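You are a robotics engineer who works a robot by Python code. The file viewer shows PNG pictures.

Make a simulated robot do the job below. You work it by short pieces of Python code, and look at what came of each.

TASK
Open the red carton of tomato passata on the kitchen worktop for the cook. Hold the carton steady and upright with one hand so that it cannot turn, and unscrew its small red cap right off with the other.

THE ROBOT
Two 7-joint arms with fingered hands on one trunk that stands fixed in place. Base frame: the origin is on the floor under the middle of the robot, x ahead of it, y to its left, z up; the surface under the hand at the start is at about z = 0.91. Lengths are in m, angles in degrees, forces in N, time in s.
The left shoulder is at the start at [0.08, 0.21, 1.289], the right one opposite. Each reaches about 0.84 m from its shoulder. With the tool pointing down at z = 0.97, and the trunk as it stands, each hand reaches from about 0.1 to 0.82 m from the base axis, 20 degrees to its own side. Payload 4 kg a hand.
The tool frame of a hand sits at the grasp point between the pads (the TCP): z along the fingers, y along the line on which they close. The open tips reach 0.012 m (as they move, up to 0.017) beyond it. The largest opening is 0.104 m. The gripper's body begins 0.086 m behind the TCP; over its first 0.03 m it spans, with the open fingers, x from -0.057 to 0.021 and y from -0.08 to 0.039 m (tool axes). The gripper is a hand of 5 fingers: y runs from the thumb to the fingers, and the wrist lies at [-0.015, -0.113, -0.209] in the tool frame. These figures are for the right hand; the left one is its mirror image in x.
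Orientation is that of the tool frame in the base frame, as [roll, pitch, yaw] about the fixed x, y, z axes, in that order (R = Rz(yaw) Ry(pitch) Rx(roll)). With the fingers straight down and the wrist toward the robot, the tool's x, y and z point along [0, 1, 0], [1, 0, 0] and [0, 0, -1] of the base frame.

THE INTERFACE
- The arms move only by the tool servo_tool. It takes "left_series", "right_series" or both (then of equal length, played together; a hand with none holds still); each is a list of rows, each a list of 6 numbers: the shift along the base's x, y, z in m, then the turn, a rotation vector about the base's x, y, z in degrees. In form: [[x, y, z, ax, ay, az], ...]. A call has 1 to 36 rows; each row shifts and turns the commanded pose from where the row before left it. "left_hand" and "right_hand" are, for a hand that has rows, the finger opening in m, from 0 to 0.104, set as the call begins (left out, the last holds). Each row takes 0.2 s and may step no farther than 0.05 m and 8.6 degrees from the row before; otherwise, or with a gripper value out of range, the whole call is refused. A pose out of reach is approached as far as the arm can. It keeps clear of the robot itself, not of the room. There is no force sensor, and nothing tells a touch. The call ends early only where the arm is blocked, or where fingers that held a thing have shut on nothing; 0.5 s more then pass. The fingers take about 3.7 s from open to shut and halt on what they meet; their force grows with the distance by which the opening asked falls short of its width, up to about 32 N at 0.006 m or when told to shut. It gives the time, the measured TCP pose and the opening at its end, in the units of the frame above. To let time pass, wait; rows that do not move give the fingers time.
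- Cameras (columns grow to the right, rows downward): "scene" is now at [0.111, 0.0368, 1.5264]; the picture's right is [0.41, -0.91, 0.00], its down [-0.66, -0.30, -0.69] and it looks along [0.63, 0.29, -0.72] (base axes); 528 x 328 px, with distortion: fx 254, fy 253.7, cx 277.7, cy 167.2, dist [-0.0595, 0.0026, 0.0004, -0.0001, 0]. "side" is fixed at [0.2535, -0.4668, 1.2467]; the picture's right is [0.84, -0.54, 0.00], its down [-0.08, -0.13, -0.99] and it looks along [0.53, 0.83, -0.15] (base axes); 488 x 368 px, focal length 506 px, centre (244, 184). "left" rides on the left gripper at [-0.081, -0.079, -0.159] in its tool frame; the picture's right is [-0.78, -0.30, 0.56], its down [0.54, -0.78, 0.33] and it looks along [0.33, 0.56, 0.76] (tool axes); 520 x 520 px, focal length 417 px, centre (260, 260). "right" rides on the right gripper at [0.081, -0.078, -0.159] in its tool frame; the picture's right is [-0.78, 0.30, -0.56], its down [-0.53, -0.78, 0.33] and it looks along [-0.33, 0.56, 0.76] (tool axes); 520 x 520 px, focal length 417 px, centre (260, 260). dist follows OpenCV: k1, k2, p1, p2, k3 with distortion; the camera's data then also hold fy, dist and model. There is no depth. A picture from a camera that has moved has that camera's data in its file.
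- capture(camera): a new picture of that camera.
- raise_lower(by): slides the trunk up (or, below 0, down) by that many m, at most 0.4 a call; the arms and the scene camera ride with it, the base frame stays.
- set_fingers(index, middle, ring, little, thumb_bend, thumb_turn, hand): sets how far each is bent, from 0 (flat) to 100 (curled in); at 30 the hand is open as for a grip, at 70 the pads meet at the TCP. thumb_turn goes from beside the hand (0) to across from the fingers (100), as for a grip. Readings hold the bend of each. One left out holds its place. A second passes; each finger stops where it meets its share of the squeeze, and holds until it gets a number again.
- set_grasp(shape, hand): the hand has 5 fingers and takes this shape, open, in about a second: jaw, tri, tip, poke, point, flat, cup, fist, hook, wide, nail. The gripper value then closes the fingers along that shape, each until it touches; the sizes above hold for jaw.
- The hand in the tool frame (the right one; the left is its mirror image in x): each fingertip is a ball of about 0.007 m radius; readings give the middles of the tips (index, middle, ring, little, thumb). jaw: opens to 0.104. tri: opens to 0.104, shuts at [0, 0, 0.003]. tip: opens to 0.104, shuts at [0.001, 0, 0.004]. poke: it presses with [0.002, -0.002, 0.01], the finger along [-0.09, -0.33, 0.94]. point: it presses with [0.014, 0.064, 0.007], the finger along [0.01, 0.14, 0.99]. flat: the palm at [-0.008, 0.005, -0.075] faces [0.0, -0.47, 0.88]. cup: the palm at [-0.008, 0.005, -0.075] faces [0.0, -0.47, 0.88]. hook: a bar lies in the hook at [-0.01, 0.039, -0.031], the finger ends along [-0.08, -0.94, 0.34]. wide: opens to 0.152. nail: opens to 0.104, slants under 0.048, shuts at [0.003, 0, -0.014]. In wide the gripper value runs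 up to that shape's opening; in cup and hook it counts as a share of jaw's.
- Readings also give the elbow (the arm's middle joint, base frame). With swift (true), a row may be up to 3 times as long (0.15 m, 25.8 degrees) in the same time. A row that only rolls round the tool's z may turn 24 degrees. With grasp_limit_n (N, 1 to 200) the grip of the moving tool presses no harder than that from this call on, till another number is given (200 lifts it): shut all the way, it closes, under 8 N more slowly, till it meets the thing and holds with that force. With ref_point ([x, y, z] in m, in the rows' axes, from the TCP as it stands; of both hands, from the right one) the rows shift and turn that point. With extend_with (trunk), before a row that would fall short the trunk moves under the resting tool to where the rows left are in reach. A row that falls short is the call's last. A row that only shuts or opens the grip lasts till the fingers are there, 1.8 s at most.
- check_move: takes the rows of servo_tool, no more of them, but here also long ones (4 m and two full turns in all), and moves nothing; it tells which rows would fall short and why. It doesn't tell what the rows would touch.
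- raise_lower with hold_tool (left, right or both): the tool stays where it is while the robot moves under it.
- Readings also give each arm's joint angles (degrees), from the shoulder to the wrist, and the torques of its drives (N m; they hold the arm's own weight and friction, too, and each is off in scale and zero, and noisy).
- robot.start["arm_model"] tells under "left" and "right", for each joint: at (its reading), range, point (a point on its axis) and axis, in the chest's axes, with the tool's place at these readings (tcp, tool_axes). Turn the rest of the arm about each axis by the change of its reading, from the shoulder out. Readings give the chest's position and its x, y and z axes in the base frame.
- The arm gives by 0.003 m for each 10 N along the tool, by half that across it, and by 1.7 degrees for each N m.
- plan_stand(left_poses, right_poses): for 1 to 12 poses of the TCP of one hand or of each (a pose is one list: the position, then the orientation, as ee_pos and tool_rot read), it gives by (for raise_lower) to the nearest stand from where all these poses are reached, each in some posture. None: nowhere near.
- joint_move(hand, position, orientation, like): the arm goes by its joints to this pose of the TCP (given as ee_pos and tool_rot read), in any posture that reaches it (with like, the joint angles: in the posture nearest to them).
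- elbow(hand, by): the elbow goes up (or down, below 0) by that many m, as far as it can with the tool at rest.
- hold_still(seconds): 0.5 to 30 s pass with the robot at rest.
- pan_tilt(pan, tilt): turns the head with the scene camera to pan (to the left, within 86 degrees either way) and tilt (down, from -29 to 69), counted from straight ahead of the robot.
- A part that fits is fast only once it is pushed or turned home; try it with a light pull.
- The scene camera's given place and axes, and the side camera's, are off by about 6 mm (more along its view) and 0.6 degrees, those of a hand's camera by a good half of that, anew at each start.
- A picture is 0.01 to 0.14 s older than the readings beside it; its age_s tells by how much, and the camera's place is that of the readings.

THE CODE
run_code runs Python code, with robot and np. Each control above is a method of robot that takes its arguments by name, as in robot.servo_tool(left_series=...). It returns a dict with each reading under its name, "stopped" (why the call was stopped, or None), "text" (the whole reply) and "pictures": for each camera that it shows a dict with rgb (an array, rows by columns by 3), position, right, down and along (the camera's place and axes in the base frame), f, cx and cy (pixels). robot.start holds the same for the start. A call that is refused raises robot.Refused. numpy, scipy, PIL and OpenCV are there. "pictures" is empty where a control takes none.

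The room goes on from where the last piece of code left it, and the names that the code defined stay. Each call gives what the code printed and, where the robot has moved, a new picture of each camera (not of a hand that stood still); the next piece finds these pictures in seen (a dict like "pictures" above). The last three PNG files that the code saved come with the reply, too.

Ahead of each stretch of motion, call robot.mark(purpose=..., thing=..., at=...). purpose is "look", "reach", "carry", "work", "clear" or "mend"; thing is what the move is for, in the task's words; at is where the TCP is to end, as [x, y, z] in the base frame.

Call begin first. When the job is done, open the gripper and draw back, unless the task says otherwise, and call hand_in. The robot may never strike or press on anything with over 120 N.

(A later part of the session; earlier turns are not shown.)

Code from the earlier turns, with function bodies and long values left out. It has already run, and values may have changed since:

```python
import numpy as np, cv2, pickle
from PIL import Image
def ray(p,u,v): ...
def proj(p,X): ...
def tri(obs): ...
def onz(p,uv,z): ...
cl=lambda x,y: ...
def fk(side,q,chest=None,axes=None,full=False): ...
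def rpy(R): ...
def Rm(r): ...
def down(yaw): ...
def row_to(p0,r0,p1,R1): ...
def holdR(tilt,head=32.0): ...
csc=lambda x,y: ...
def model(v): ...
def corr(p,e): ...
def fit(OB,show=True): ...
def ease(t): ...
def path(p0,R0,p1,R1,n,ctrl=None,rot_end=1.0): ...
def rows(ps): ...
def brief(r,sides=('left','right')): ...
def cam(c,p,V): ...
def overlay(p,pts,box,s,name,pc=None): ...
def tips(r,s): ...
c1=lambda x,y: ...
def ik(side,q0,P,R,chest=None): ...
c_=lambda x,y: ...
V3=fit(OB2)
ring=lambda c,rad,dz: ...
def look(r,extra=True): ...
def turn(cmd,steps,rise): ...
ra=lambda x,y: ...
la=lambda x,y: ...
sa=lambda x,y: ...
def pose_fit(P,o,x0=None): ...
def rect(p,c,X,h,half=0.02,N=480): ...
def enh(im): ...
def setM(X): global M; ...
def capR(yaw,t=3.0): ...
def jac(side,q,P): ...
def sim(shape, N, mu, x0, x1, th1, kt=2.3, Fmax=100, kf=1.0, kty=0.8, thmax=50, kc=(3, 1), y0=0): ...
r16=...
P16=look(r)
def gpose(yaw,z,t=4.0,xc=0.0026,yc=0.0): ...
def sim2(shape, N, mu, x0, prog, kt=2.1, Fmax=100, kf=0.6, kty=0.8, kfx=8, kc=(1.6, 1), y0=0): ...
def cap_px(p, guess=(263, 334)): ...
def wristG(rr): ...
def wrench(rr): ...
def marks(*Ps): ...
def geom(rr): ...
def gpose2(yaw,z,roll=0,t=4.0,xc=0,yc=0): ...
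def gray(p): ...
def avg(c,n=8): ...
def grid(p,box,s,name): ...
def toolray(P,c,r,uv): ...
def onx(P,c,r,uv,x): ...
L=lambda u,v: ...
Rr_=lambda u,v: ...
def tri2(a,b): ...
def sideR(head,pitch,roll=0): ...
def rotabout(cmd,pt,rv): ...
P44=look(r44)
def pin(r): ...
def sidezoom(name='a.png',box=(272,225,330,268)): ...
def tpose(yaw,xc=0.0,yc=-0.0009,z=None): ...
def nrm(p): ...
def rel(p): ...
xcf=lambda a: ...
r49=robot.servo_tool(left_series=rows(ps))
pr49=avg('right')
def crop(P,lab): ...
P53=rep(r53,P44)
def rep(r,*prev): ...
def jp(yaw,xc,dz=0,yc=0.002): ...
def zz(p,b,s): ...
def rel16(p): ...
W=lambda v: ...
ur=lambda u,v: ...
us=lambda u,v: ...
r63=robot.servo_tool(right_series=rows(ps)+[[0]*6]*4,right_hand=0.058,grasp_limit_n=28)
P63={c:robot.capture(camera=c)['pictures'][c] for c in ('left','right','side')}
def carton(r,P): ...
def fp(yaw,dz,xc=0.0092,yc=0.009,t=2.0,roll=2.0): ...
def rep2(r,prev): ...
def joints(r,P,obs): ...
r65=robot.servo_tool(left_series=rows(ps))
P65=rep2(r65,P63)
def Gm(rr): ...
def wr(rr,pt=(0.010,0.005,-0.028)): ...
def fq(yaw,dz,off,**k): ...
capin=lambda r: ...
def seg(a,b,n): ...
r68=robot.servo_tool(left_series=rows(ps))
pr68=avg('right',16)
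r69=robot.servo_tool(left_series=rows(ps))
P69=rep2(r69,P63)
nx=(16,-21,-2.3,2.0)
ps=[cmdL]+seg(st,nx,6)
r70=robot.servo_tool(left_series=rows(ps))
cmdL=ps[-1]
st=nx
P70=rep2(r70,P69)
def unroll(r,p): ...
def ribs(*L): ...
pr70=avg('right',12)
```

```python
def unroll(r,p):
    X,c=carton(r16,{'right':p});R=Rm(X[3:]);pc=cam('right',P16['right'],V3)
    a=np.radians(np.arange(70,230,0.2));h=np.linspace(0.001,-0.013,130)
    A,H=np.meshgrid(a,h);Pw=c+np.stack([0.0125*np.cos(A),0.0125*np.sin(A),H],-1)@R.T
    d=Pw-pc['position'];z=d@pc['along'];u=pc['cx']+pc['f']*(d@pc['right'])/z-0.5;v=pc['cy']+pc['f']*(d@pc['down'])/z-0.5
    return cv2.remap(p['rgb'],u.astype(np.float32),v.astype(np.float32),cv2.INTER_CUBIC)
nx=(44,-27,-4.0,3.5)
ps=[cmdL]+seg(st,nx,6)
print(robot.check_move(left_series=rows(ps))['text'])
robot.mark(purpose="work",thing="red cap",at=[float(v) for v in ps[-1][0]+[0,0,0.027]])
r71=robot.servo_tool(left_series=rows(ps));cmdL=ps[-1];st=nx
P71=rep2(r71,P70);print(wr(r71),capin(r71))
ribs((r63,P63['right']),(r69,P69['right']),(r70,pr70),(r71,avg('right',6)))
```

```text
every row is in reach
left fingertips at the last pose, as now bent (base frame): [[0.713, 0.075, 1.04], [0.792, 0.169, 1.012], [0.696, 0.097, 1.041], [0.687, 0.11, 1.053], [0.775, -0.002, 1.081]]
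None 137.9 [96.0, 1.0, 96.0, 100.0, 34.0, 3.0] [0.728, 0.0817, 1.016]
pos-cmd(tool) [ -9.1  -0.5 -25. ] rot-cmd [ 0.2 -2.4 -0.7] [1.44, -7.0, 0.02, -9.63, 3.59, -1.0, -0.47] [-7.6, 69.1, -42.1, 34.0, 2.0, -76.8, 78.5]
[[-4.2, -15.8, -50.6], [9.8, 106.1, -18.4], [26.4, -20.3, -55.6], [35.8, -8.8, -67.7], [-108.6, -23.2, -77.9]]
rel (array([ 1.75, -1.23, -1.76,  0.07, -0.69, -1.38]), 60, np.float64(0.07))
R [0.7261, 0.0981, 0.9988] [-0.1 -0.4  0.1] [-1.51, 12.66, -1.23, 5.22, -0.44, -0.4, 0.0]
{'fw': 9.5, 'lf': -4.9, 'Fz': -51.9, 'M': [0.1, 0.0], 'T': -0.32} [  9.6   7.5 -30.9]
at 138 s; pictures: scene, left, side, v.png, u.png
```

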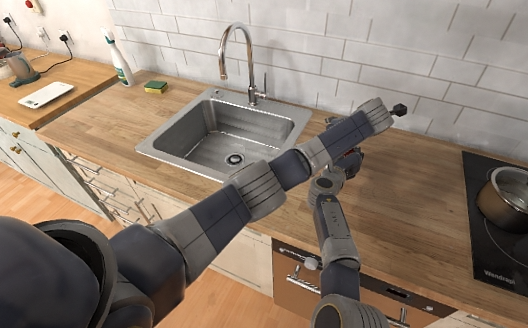

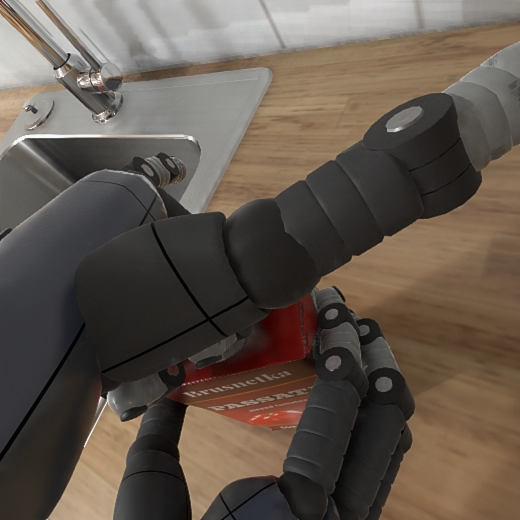

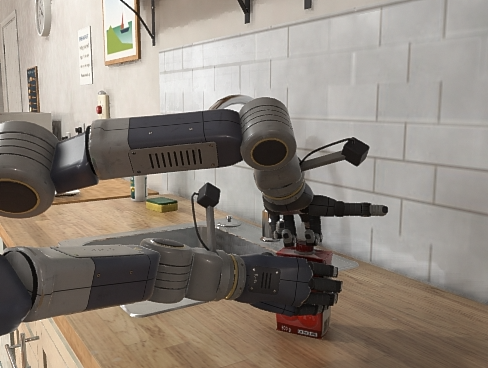

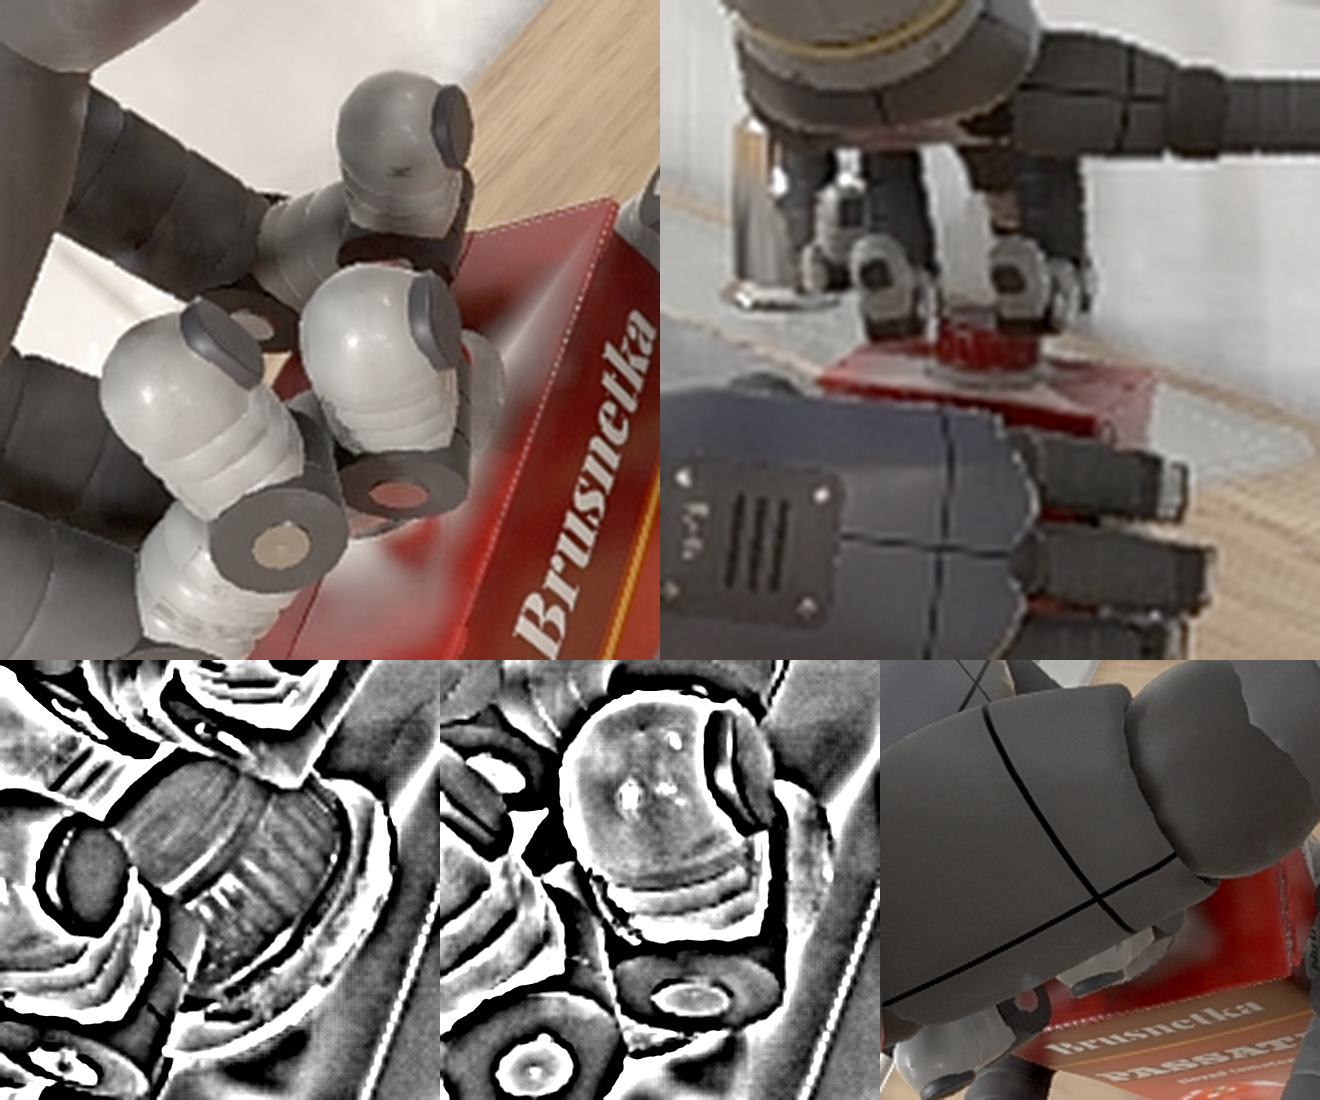

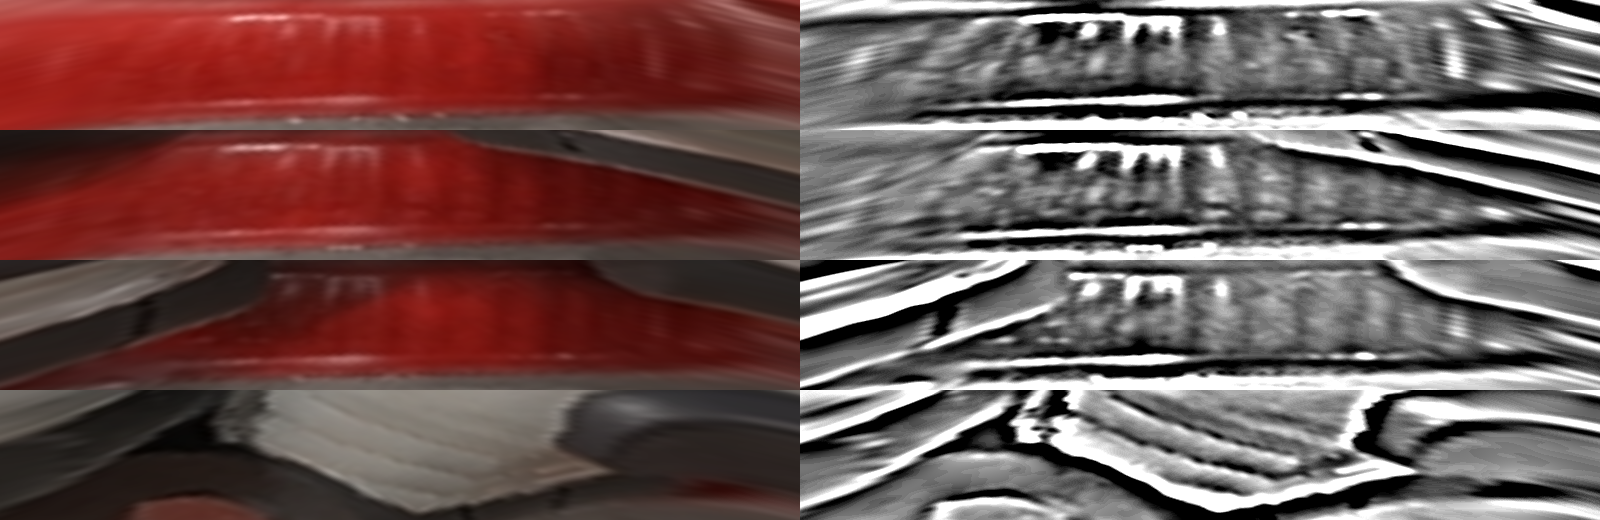

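```python
ps=[cmdL]+seg(st,(44,4,0,0),4)+seg((44,4,0,0),(-14,4,0,0),11)
print(np.linalg.norm(np.array(rows(ps))[:,3:],axis=1).round(1))
robot.mark(purpose="reach",thing="red cap",at=[float(v) for v in ps[-1][0]])
r72=robot.servo_tool(left_series=rows(ps));cmdL=ps[-1];st=(-14,4,0,0)
P72=rep2(r72,P63);print(wr(r72),capin(r72))
pr72=avg('right',12)
ribs((r63,P63['right']),(r69,P69['right']),(r70,pr70),(r72,pr72))
```

```text
[0.  0.  0.  0.  1.4 3.7 5.5 6.8 7.6 7.9 7.6 6.8 5.5 3.7 1.4]
None 141.4 [94.0, 1.0, 94.0, 100.0, 34.0, 3.0] [0.7151, 0.0836, 1.0208]
pos-cmd(tool) [-0.3  0.   0.3] rot-cmd [-0.2 -0.4  0.3] [0.22, 22.14, 2.82, 6.81, 0.03, 0.86, 0.1] [8.2, 63.4, -38.2, 48.0, 36.3, -63.3, 8.2]
[[-4.7, -12.3, -48.2], [9.8, 106.1, -18.4], [23.9, -15.3, -53.1], [35.8, -8.8, -67.7], [-108.6, -23.2, -77.9]]
rel (array([ 1.35, -1.02, -1.26,  0.28, -0.83, -1.48]), 89, np.float64(0.18))
R [0.7267, 0.0985, 0.9984] [-0.2 -0.4 -0.1] [-0.29, 11.78, -0.91, 4.2, -0.2, 0.17, -0.01]
{'fw': -0.5, 'lf': -0.3, 'Fz': -0.3, 'M': [-0.01, -0.01], 'T': 0.16} [ 10.5   5.1 -26. ]
at 141 s; pictures: scene, left, side, v.png, u.png
```

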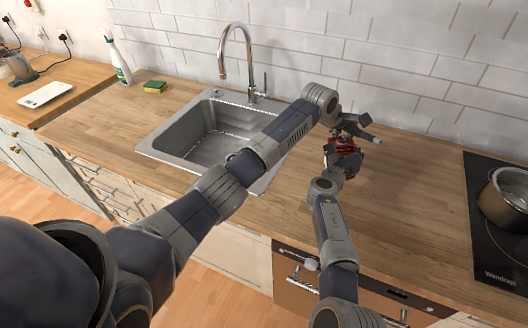

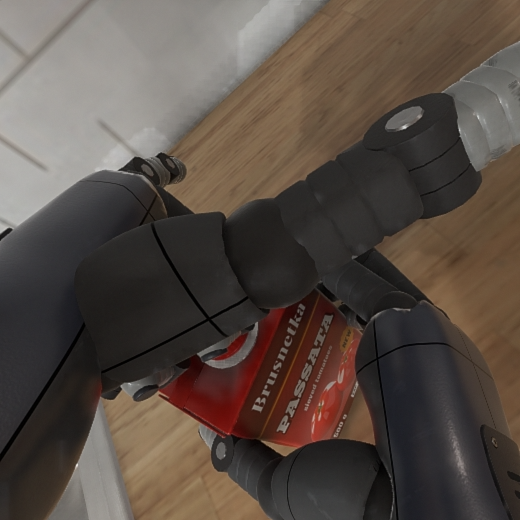

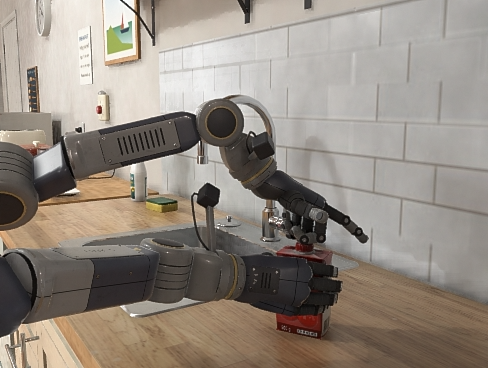

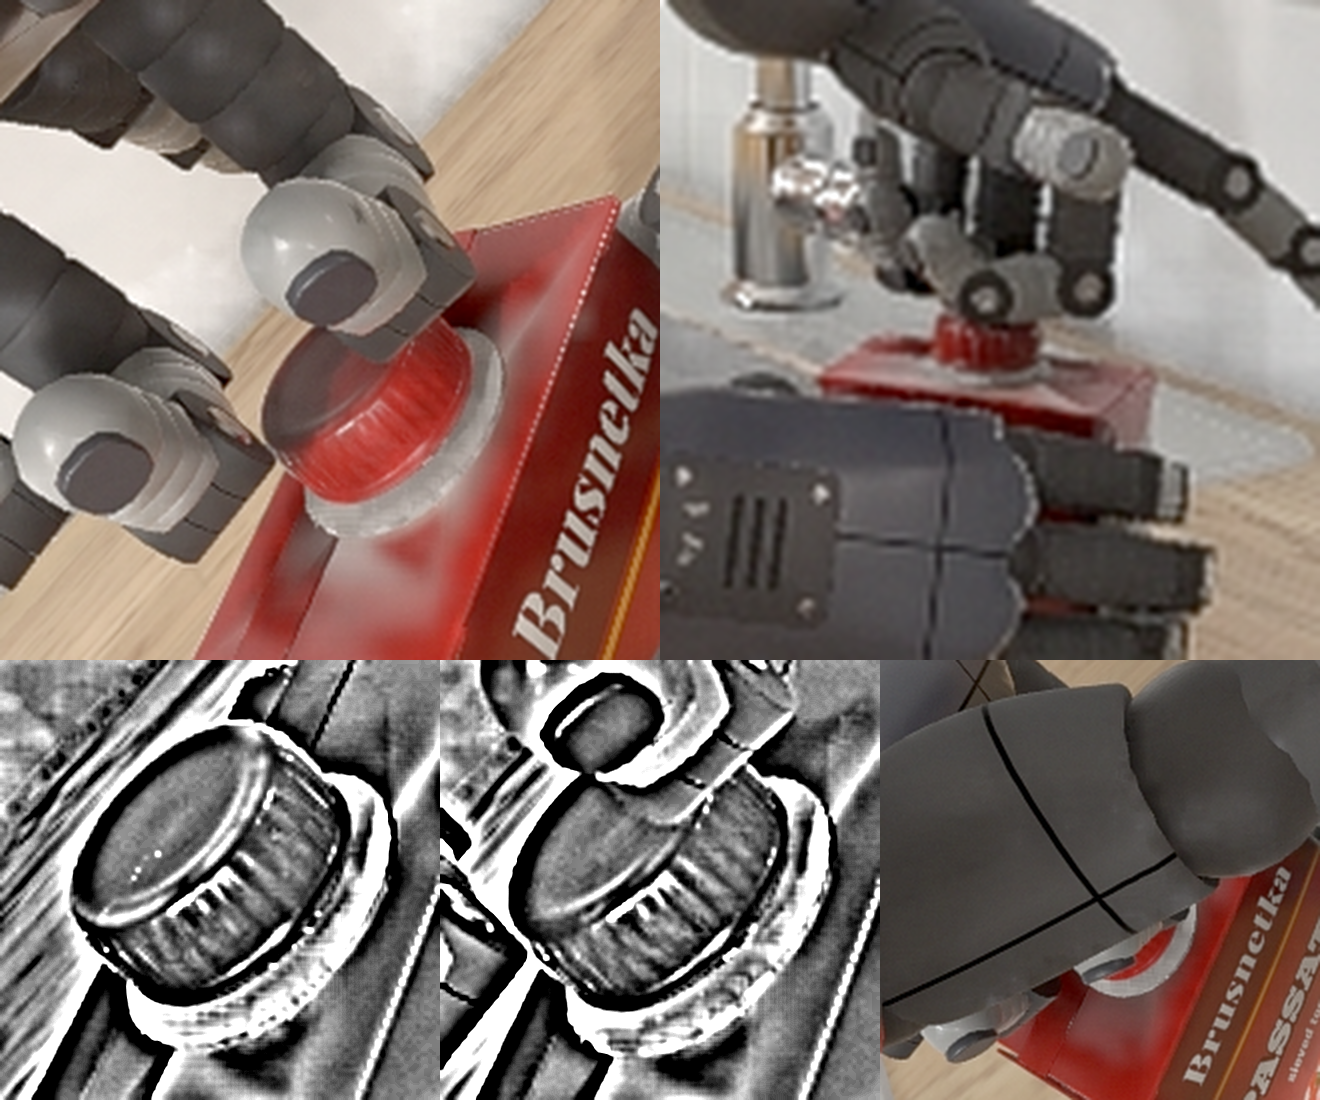

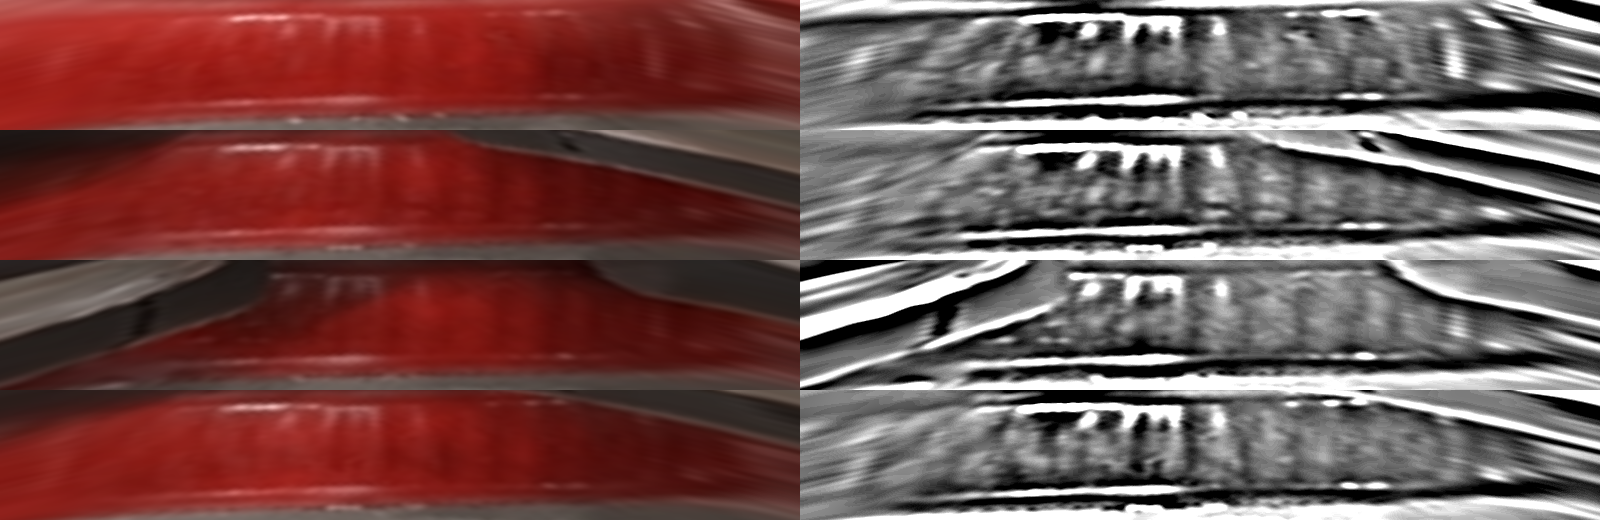

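```python
import inspect
from PIL import Image
ims={}
for c in ['scene','side','left','right']:
    rr=robot.capture(camera=c)
    ims[c]=rr['pictures'][c]
W=Image.new('RGB',(1056,1040))
W.paste(Image.fromarray(ims['scene']['rgb']),(0,0))
W.paste(Image.fromarray(ims['side']['rgb']),(528,0))
W.paste(Image.fromarray(ims['left']['rgb']),(0,400))
W.paste(Image.fromarray(ims['right']['rgb']),(528,400))
W.save('all.png')
print([k for k in r72.keys()])
```

```text
['stopped', 'text', 'time', 'left_ee_pos', 'left_tool_rot', 'left_gripper_width', 'left_shape', 'left_bend', 'left_fingertips', 'left_joint angles', 'left_joint torques', 'left_elbow', 'right_ee_pos', 'right_tool_rot', 'right_gripper_width', 'right_shape', 'right_bend', 'right_fingertips', 'right_joint angles', 'right_joint torques', 'right_elbow', "left joints allow a turn about the tool's z of", 'trunk travel left (down, up)', 'chest position', 'chest axes', 'head pan, tilt', 'pictures']
at 141 s; pictures: all.png
```

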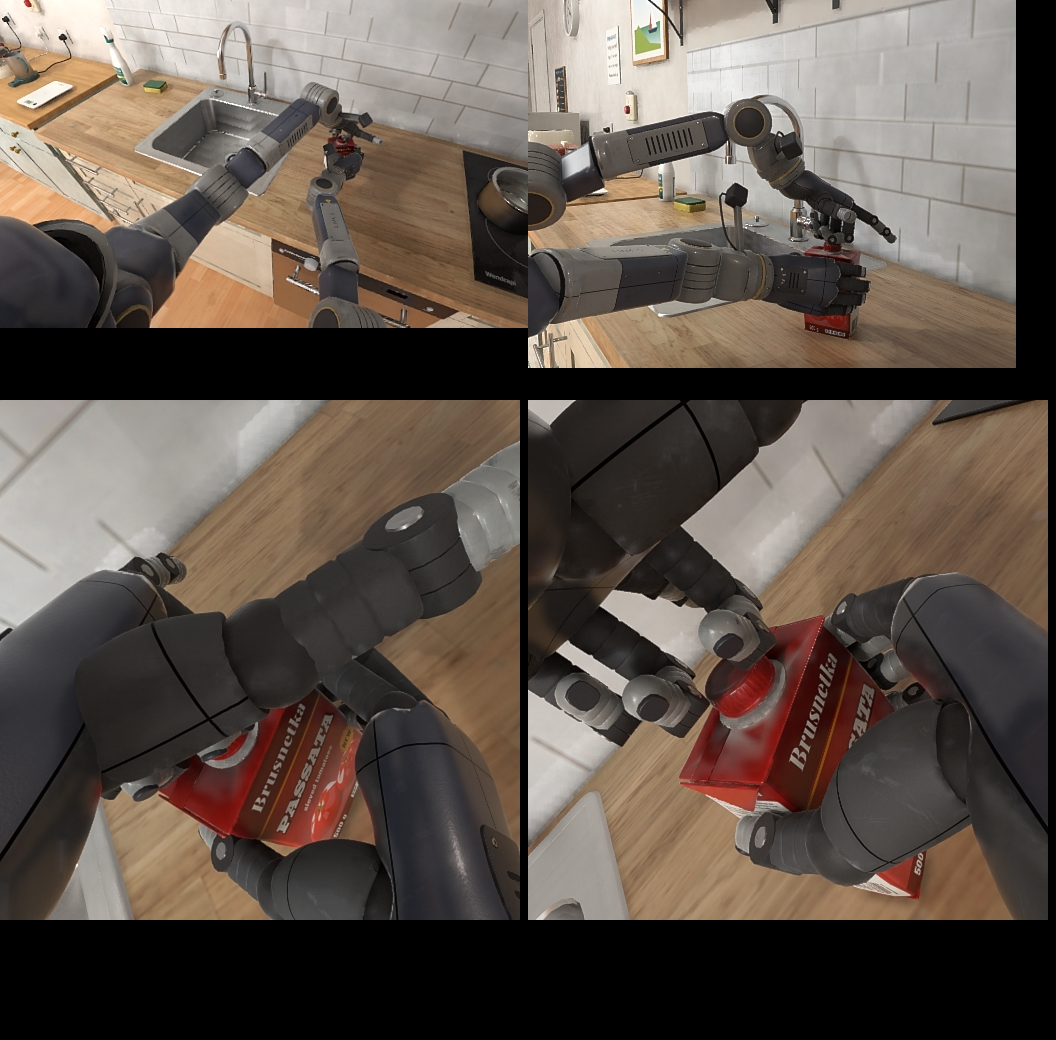

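```python
res=[]
seen_ids=set()
def collect(o,name,depth=0):
    if isinstance(o,dict) and 'left_fingertips' in o and 'time' in o:
        if id(o) not in seen_ids:
            seen_ids.add(id(o)); res.append((o['time'],name,o))
    elif isinstance(o,(list,tuple)) and depth<2 and len(o)<200:
        for i,x in enumerate(o): collect(x,f'{name}[{i}]',depth+1)
for k,v in list(globals().items()):
    if k in ('res',): continue
    collect(v,k)
res.sort(key=lambda x:x[0])
for t,n,o in res:
    f=np.array(o['left_fingertips'])*1000
    print(f"{t:6.1f} {n:7s} {o['left_shape']:7s} z={o['left_ee_pos'][2]:.4f} yaw={o['left_tool_rot'][2]-90:6.1f} b={[int(x) for x in o['left_bend']]} I={f[0].round(1).tolist()} M={f[1].round(1).tolist()} R={f[2].round(1).tolist()} T={f[4].round(1).tolist()}")
```

```text
40.2 b=[68, 71, 69, 71, 66, 100] I=[-4.8, 4.7, 3.8] M=[10.7, 4.0, 3.0] R=[27.2, 8.7, -0.4] T=[-2.2, -8.2, 0.9]
  52.3 r22     jaw     z=1.0440 yaw= -12.0 b=[56, 57, 56, 56, 55, 100] I=[-5.4, 24.7, 4.9] M=[10.7, 25.3, 3.3] R=[27.0, 24.4, 0.0] T=[-0.5, -24.5, 2.4]
  55.1 r23     jaw     z=1.0423 yaw= -12.0 b=[63, 62, 69, 69, 63, 100] I=[-5.2, 16.0, 3.8] M=[10.3, 17.4, 3.5] R=[26.9, 9.0, 0.6] T=[-1.2, -16.1, 2.1]
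  56.5 r24     jaw     z=1.0448 yaw=  -4.4 b=[63, 62, 69, 69, 62, 100] I=[-7.5, 15.2, 5.1] M=[10.3, 17.4, 3.5] R=[26.9, 9.0, 0.6] T=[0.9, -19.1, 2.9]
  58.0 r25     jaw     z=1.0448 yaw=  -4.2 b=[59, 59, 59, 59, 58, 100] I=[-5.8, 21.7, 4.6] M=[10.8, 22.1, 4.5] R=[26.2, 22.5, -0.3] T=[-0.3, -22.4, 3.4]
  59.5 r26     jaw     z=1.0444 yaw=  -4.2 b=[61, 65, 66, 66, 62, 100] I=[-5.8, 20.2, 3.5] M=[10.8, 14.5, 2.6] R=[27.5, 12.8, 0.0] T=[1.2, -16.2, 2.1]
  61.2 r27     jaw     z=1.0435 yaw=  20.5 b=[61, 67, 68, 68, 63, 100] I=[-7.1, 18.4, 3.5] M=[10.7, 11.7, 2.6] R=[26.5, 10.6, 0.2] T=[5.2, -14.2, 1.0]
  63.8 r28     jaw     z=1.0458 yaw=  -6.2 b=[58, 58, 58, 58, 59, 100] I=[-5.7, 21.2, 3.8] M=[10.6, 23.3, 4.3] R=[27.0, 22.0, 0.1] T=[0.3, -24.4, 3.2]
  65.9 r29     jaw     z=1.0433 yaw=  -6.0 b=[61, 64, 67, 67, 63, 100] I=[-9.1, 18.9, 4.0] M=[11.3, 15.9, 2.7] R=[26.6, 11.7, -0.1] T=[1.3, -15.4, 2.2]
  67.5 r30     jaw     z=1.0440 yaw=  18.7 b=[62, 63, 67, 67, 64, 100] I=[-10.1, 16.6, 3.8] M=[11.2, 15.3, 3.6] R=[26.6, 11.7, -0.1] T=[3.9, -13.7, 2.1]
  68.8 r31     jaw     z=1.0435 yaw=  36.1 b=[62, 63, 67, 67, 64, 100] I=[-10.1, 16.6, 3.8] M=[10.9, 16.7, 3.8] R=[26.6, 11.7, -0.1] T=[8.0, -13.3, 1.1]
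  70.1 r32     jaw     z=1.0422 yaw=  50.2 b=[63, 64, 67, 67, 64, 100] I=[-9.1, 14.8, 3.7] M=[12.1, 16.1, 4.4] R=[26.6, 11.7, -0.1] T=[11.3, -11.7, 1.3]
  71.3 r33     jaw     z=1.0434 yaw=  61.1 b=[67, 64, 67, 67, 64, 100] I=[-7.0, 13.6, 3.0] M=[11.6, 16.0, 2.2] R=[26.6, 11.7, -0.1] T=[17.1, -11.2, -0.7]
  72.6 r34     fingers z=1.0422 yaw=  61.6 b=[66, 65, 67, 67, 64, 100] I=[-13.0, 11.5, 3.0] M=[11.7, 16.8, 2.3] R=[26.6, 11.7, -0.1] T=[14.5, -8.8, 0.0]
  74.4 r35     fingers z=1.0414 yaw=  61.3 b=[62, 65, 67, 67, 65, 100] I=[-13.9, 15.4, 3.7] M=[11.6, 14.3, 1.5] R=[26.6, 11.7, -0.1] T=[11.1, -6.7, -1.0]
  77.6 r36     jaw     z=1.0443 yaw=  19.9 b=[57, 58, 58, 58, 57, 100] I=[-7.0, 23.0, 4.5] M=[11.4, 23.1, 3.6] R=[27.9, 24.3, -0.5] T=[0.9, -23.2, 3.0]
  80.4 r37     jaw     z=1.0426 yaw=  19.9 b=[60, 63, 66, 67, 63, 100] I=[-6.4, 20.1, 4.3] M=[11.9, 15.4, 4.4] R=[27.9, 11.7, 0.4] T=[0.6, -14.5, 2.8]
  81.5 r38     jaw     z=1.0449 yaw=  29.9 b=[61, 62, 66, 67, 63, 100] I=[-5.8, 17.6, 3.9] M=[12.1, 17.0, 4.8] R=[27.9, 11.7, 0.4] T=[1.6, -14.7, 1.9]
  82.5 r39     fingers z=1.0421 yaw=  29.7 b=[61, 62, 66, 67, 63, 100] I=[-5.8, 17.6, 3.9] M=[10.9, 17.1, 5.1] R=[27.9, 11.7, 0.4] T=[-0.1, -14.7, 1.5]
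  83.6 r40     fingers z=1.0424 yaw=  42.5 b=[62, 61, 66, 67, 63, 100] I=[-6.7, 16.9, 4.1] M=[10.1, 18.0, 4.3] R=[27.9, 11.7, 0.4] T=[4.0, -14.8, 2.1]
  84.9 r41     fingers z=1.0440 yaw=  43.0 b=[71, 70, 66, 67, 77, 94] I=[-5.1, 5.9, 1.2] M=[11.6, 7.8, 1.8] R=[27.9, 11.7, 0.4] T=[-16.9, 16.7, -12.9]
  87.1 r42     fingers z=1.0668 yaw=  14.0 b=[73, 78, 66, 67, 76, 94] I=[-5.1, 3.7, -1.3] M=[8.5, -11.9, -8.9] R=[27.9, 11.7, 0.4] T=[-15.7, 16.0, -13.5]
  88.0 r43     tip     z=1.0667 yaw=  14.1 b=[30, 92, 94, 93, 33, 97] I=[0.4, 57.9, 2.0] M=[8.9, -5.3, -45.5] R=[24.3, -7.5, -52.7] T=[-1.9, -56.0, 2.5]
  91.0 r44     tip     z=1.0435 yaw= -34.9 b=[56, 93, 95, 96, 57, 100] I=[-0.3, 24.6, 4.6] M=[8.8, -4.5, -47.3] R=[25.2, -6.8, -54.9] T=[0.5, -26.1, 2.9]
  93.8 r45     tip     z=1.0438 yaw= -34.9 b=[62, 100, 100, 100, 62, 100] I=[-1.0, 16.1, 3.8] M=[8.1, -3.4, -56.7] R=[24.9, -3.1, -64.0] T=[0.5, -18.0, 2.4]
  95.9 r46     tip     z=1.0473 yaw= -34.9 b=[58, 93, 95, 97, 58, 100] I=[-0.1, 22.2, 3.8] M=[9.1, -3.5, -48.1] R=[25.4, -6.8, -54.8] T=[0.1, -22.8, 3.0]
  98.0 r47     tip     z=1.0455 yaw= -35.0 b=[62, 100, 100, 100, 62, 100] I=[-0.6, 18.7, 3.0] M=[8.8, -2.5, -57.9] R=[25.2, -4.5, -64.7] T=[1.2, -16.6, 1.9]
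  99.5 r48     tip     z=1.0468 yaw=  -5.1 b=[64, 100, 100, 100, 62, 100] I=[-2.2, 15.4, 3.5] M=[9.3, -2.8, -58.7] R=[25.2, -4.5, -64.7] T=[8.9, -17.5, 0.5]
 101.6 r49     tip     z=1.0517 yaw=  19.5 b=[73, 93, 95, 96, 77, 96] I=[-4.2, -5.0, 0.7] M=[9.2, -3.5, -46.9] R=[25.2, -6.9, -55.2] T=[-14.4, 2.3, -1.4]
 103.5 r50     tip     z=1.0577 yaw=  12.2 b=[71, 93, 95, 96, 61, 100] I=[-2.8, -0.4, 3.0] M=[9.2, -3.5, -46.9] R=[25.2, -6.9, -55.2] T=[-2.6, -13.8, 0.9]
 104.7 r51     tip     z=1.0634 yaw=  -5.9 b=[54, 93, 95, 96, 52, 100] I=[0.6, 27.1, 3.6] M=[8.9, -4.2, -46.7] R=[25.2, -6.9, -55.2] T=[-1.1, -28.4, 1.5]
 105.6 r52     jaw     z=1.0634 yaw=  -5.7 b=[31, 37, 37, 41, 35, 98] I=[-5.2, 59.6, 3.6] M=[9.6, 50.4, 4.4] R=[27.0, 50.4, 2.0] T=[0.2, -58.0, 1.3]
 108.8 r53     jaw     z=1.0462 yaw= -21.7 b=[57, 57, 57, 57, 55, 100] I=[-6.0, 24.0, 3.5] M=[11.4, 24.3, 3.5] R=[28.7, 24.7, -0.5] T=[0.1, -25.0, 2.0]
 109.4 r54     jaw     z=1.0443 yaw= -21.7 b=[60, 61, 59, 59, 60, 100] I=[-6.9, 20.8, 4.3] M=[10.4, 19.0, 2.7] R=[28.4, 21.7, 0.0] T=[-1.1, -17.7, 2.1]
 110.3 r55     fingers z=1.0442 yaw= -21.8 b=[61, 65, 59, 59, 66, 100] I=[-7.9, 18.6, 5.0] M=[10.6, 14.8, 2.1] R=[28.4, 21.7, 0.0] T=[-1.6, -15.1, 4.1]
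 112.1 r56     fingers z=1.0451 yaw=  25.9 b=[64, 61, 59, 59, 66, 100] I=[-8.3, 14.8, 4.0] M=[10.4, 19.4, 2.6] R=[28.4, 21.7, 0.0] T=[10.8, -12.5, 2.4]
 112.9 r57     fingers z=1.0451 yaw=  25.7 b=[64, 61, 59, 59, 66, 100] I=[-8.3, 14.8, 4.0] M=[10.4, 19.4, 2.6] R=[28.4, 21.7, 0.0] T=[10.8, -12.5, 2.4]
 114.0 r58     fingers z=1.0435 yaw=  25.6 b=[64, 61, 59, 59, 66, 100] I=[-9.3, 15.5, 4.0] M=[10.8, 18.9, 2.6] R=[28.4, 21.7, 0.0] T=[8.6, -13.7, 3.4]
 115.3 r59     fingers z=1.0461 yaw=  46.3 b=[70, 69, 59, 59, 77, 96] I=[-6.7, 9.5, 1.8] M=[10.1, 10.3, 0.2] R=[28.4, 21.7, 0.0] T=[-12.7, 6.7, -3.8]
 117.4 r60     fingers z=1.0691 yaw=  17.3 b=[70, 78, 59, 59, 75, 96] I=[-6.6, 11.7, 3.3] M=[9.3, -8.7, -11.3] R=[28.4, 21.7, 0.0] T=[-12.8, 7.3, -3.8]
 118.7 r61     fingers z=1.0686 yaw=  17.3 b=[83, 36, 83, 84, 55, 68] I=[-4.6, -15.3, -20.4] M=[9.9, 49.8, 7.7] R=[23.7, -18.7, -25.3] T=[-50.9, -41.1, -6.9]
 120.4 r62     fingers z=1.0686 yaw=  17.3 b=[91, 1, 91, 96, 46, 17] I=[-4.1, -16.4, -41.1] M=[9.8, 106.1, -18.4] R=[23.9, -16.8, -46.1] T=[-94.6, -24.2, -47.9]
 121.7 r63     fingers z=1.0691 yaw=  17.3 b=[91, 1, 91, 100, 45, 17] I=[-4.1, -16.4, -41.1] M=[9.8, 106.1, -18.4] R=[23.9, -16.8, -46.1] T=[-94.6, -24.2, -47.9]
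 124.9 r64     fingers z=1.0230 yaw= -14.9 b=[94, 1, 94, 100, 34, 3] I=[-4.2, -12.8, -46.9] M=[9.8, 106.1, -18.4] R=[23.4, -14.4, -51.7] T=[-108.6, -23.2, -77.9]
 126.3 r65     fingers z=1.0171 yaw= -15.2 b=[94, 1, 94, 100, 34, 3] I=[-5.8, -13.8, -47.0] M=[9.8, 106.1, -18.4] R=[25.6, -14.8, -52.7] T=[-108.6, -23.2, -77.9]
 127.8 r       fingers z=1.0183 yaw=   4.0 b=[94, 1, 94, 100, 34, 3] I=[-4.3, -13.1, -48.0] M=[9.8, 106.1, -18.4] R=[22.3, -14.0, -52.0] T=[-108.6, -23.2, -77.9]
 130.1 r67     fingers z=1.0178 yaw= -12.3 b=[94, 1, 94, 100, 34, 3] I=[-4.5, -13.8, -47.2] M=[9.8, 106.1, -18.4] R=[24.1, -16.6, -52.6] T=[-108.6, -23.2, -77.9]
 131.6 r68     fingers z=1.0172 yaw=  12.0 b=[94, 1, 94, 100, 34, 3] I=[-1.5, -12.0, -49.1] M=[9.8, 106.1, -18.4] R=[23.2, -15.8, -51.9] T=[-108.6, -23.2, -77.9]
 134.5 r69     fingers z=1.0196 yaw= -14.3 b=[94, 1, 93, 100, 34, 3] I=[-3.5, -13.8, -46.9] M=[9.8, 106.1, -18.4] R=[25.5, -16.0, -50.9] T=[-108.6, -23.2, -77.9]
 136.2 r70     fingers z=1.0169 yaw=  15.4 b=[95, 1, 94, 100, 34, 3] I=[-6.1, -14.9, -49.7] M=[9.8, 106.1, -18.4] R=[21.0, -12.3, -53.4] T=[-108.6, -23.2, -77.9]
 137.9 r71     fingers z=1.0160 yaw=  42.9 b=[96, 1, 96, 100, 34, 3] I=[-4.2, -15.8, -50.6] M=[9.8, 106.1, -18.4] R=[26.4, -20.3, -55.6] T=[-108.6, -23.2, -77.9]
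 141.4 r72     fingers z=1.0208 yaw= -13.9 b=[94, 1, 94, 100, 34, 3] I=[-4.7, -12.3, -48.2] M=[9.8, 106.1, -18.4] R=[23.9, -15.3, -53.1] T=[-108.6, -23.2, -77.9]
at 141 s; pictures: none, as the robot has not moved
```

```python
Ps=sorted([k for k,v in globals().items() if k.startswith('P') and k[1:].isdigit() and isinstance(v,dict)],key=lambda s:int(s[1:]))
print(Ps)
print({k:list(globals()[k].keys()) for k in Ps[:5]})
for t,n,o in res[:24]:
    f=np.array(o['left_fingertips'])*1000
    print(f"{t:6.1f} {n:7s} {o['left_shape']:7s} p={o['left_ee_pos']} yaw={o['left_tool_rot'][2]-90:6.1f} b={[int(x) for x in o['left_bend']]} I={f[0].round(1).tolist()} M={f[1].round(1).tolist()} T={f[4].round(1).tolist()}")
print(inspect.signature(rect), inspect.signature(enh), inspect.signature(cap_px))
marks(P44,P53,P63)
```

```text
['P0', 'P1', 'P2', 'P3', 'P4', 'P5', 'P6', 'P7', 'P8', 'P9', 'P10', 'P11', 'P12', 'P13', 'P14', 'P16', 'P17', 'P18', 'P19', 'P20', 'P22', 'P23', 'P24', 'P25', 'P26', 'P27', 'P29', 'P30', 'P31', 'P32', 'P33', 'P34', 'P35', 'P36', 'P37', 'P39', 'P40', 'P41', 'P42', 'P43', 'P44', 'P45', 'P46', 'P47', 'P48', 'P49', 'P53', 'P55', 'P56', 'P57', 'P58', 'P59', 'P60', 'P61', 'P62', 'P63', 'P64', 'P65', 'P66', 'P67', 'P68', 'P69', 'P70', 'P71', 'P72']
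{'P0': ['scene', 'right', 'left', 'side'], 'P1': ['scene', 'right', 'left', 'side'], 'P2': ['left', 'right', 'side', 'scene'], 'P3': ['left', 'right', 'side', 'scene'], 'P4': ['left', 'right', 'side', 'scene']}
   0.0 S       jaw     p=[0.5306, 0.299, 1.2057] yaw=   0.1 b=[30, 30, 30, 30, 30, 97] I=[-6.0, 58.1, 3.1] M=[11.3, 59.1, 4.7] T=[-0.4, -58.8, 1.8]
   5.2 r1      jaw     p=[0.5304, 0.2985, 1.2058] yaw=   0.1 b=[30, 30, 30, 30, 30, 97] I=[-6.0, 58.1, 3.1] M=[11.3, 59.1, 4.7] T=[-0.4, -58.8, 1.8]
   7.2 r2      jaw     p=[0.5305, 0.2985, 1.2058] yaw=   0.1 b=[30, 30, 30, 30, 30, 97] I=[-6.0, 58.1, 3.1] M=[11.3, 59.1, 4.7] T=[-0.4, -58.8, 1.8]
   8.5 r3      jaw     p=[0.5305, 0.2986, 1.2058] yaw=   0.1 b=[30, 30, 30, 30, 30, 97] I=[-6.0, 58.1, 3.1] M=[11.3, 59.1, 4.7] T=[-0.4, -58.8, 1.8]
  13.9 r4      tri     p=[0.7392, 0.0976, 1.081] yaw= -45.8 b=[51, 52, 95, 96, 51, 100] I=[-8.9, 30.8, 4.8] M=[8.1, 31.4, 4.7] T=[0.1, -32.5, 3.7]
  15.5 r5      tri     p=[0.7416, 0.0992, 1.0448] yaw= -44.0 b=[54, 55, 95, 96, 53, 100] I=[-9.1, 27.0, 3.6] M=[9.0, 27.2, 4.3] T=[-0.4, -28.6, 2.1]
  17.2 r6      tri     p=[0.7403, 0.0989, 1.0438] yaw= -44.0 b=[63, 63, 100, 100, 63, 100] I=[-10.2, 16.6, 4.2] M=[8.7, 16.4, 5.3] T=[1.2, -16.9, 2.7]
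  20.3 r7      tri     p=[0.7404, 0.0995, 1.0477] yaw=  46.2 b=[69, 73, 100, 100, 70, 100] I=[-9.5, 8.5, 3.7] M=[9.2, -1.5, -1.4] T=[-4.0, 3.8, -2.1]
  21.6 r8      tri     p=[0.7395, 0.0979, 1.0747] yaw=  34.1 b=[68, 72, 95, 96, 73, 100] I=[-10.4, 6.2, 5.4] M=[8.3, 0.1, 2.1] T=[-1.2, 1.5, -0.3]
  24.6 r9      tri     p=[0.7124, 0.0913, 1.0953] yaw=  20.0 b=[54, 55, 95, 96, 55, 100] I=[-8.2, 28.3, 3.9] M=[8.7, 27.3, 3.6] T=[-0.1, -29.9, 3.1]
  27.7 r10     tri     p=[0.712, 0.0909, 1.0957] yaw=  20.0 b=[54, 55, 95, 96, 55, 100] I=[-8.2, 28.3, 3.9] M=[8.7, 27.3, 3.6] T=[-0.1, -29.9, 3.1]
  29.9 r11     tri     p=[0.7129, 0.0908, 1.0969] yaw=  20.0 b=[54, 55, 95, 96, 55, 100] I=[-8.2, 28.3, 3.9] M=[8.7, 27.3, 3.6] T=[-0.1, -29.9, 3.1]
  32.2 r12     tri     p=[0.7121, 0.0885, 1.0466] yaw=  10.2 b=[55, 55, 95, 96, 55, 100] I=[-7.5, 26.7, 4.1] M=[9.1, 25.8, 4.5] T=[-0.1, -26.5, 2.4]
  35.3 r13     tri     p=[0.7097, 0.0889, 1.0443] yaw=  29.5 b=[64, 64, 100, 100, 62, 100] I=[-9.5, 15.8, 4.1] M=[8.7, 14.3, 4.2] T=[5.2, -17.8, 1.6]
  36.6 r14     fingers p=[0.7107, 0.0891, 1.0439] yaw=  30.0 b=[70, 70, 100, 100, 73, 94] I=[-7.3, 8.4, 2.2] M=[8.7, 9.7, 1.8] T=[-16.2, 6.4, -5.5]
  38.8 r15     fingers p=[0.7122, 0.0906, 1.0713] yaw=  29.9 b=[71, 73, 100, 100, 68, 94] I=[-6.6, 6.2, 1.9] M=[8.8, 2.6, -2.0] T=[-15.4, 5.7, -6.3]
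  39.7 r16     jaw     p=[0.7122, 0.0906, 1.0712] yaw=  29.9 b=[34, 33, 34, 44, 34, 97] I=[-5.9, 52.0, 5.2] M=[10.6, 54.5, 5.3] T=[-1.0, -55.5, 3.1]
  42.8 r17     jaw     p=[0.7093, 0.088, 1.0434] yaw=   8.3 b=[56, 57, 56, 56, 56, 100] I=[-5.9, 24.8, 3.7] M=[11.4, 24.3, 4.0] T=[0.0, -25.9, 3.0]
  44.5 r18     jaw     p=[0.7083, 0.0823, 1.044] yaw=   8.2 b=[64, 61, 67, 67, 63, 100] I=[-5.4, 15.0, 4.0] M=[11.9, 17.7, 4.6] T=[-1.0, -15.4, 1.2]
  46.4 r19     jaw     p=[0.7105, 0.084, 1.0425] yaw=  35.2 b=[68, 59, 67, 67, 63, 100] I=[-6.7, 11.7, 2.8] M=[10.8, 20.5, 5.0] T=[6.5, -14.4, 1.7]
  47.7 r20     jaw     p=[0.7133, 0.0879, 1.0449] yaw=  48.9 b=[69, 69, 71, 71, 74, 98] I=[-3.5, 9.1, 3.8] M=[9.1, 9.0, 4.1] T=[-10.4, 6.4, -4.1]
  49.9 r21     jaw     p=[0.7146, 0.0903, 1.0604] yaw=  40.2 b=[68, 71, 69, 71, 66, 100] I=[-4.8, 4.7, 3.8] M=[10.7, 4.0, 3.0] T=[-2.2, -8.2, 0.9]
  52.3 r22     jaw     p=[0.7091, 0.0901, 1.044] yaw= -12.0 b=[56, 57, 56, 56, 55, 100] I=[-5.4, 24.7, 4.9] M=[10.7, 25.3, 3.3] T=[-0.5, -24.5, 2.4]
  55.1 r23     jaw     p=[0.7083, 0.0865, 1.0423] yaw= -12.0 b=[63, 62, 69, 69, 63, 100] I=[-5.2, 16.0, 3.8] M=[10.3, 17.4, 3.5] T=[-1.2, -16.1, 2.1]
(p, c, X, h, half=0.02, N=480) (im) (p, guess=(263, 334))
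at 141 s; pictures: m.png
```

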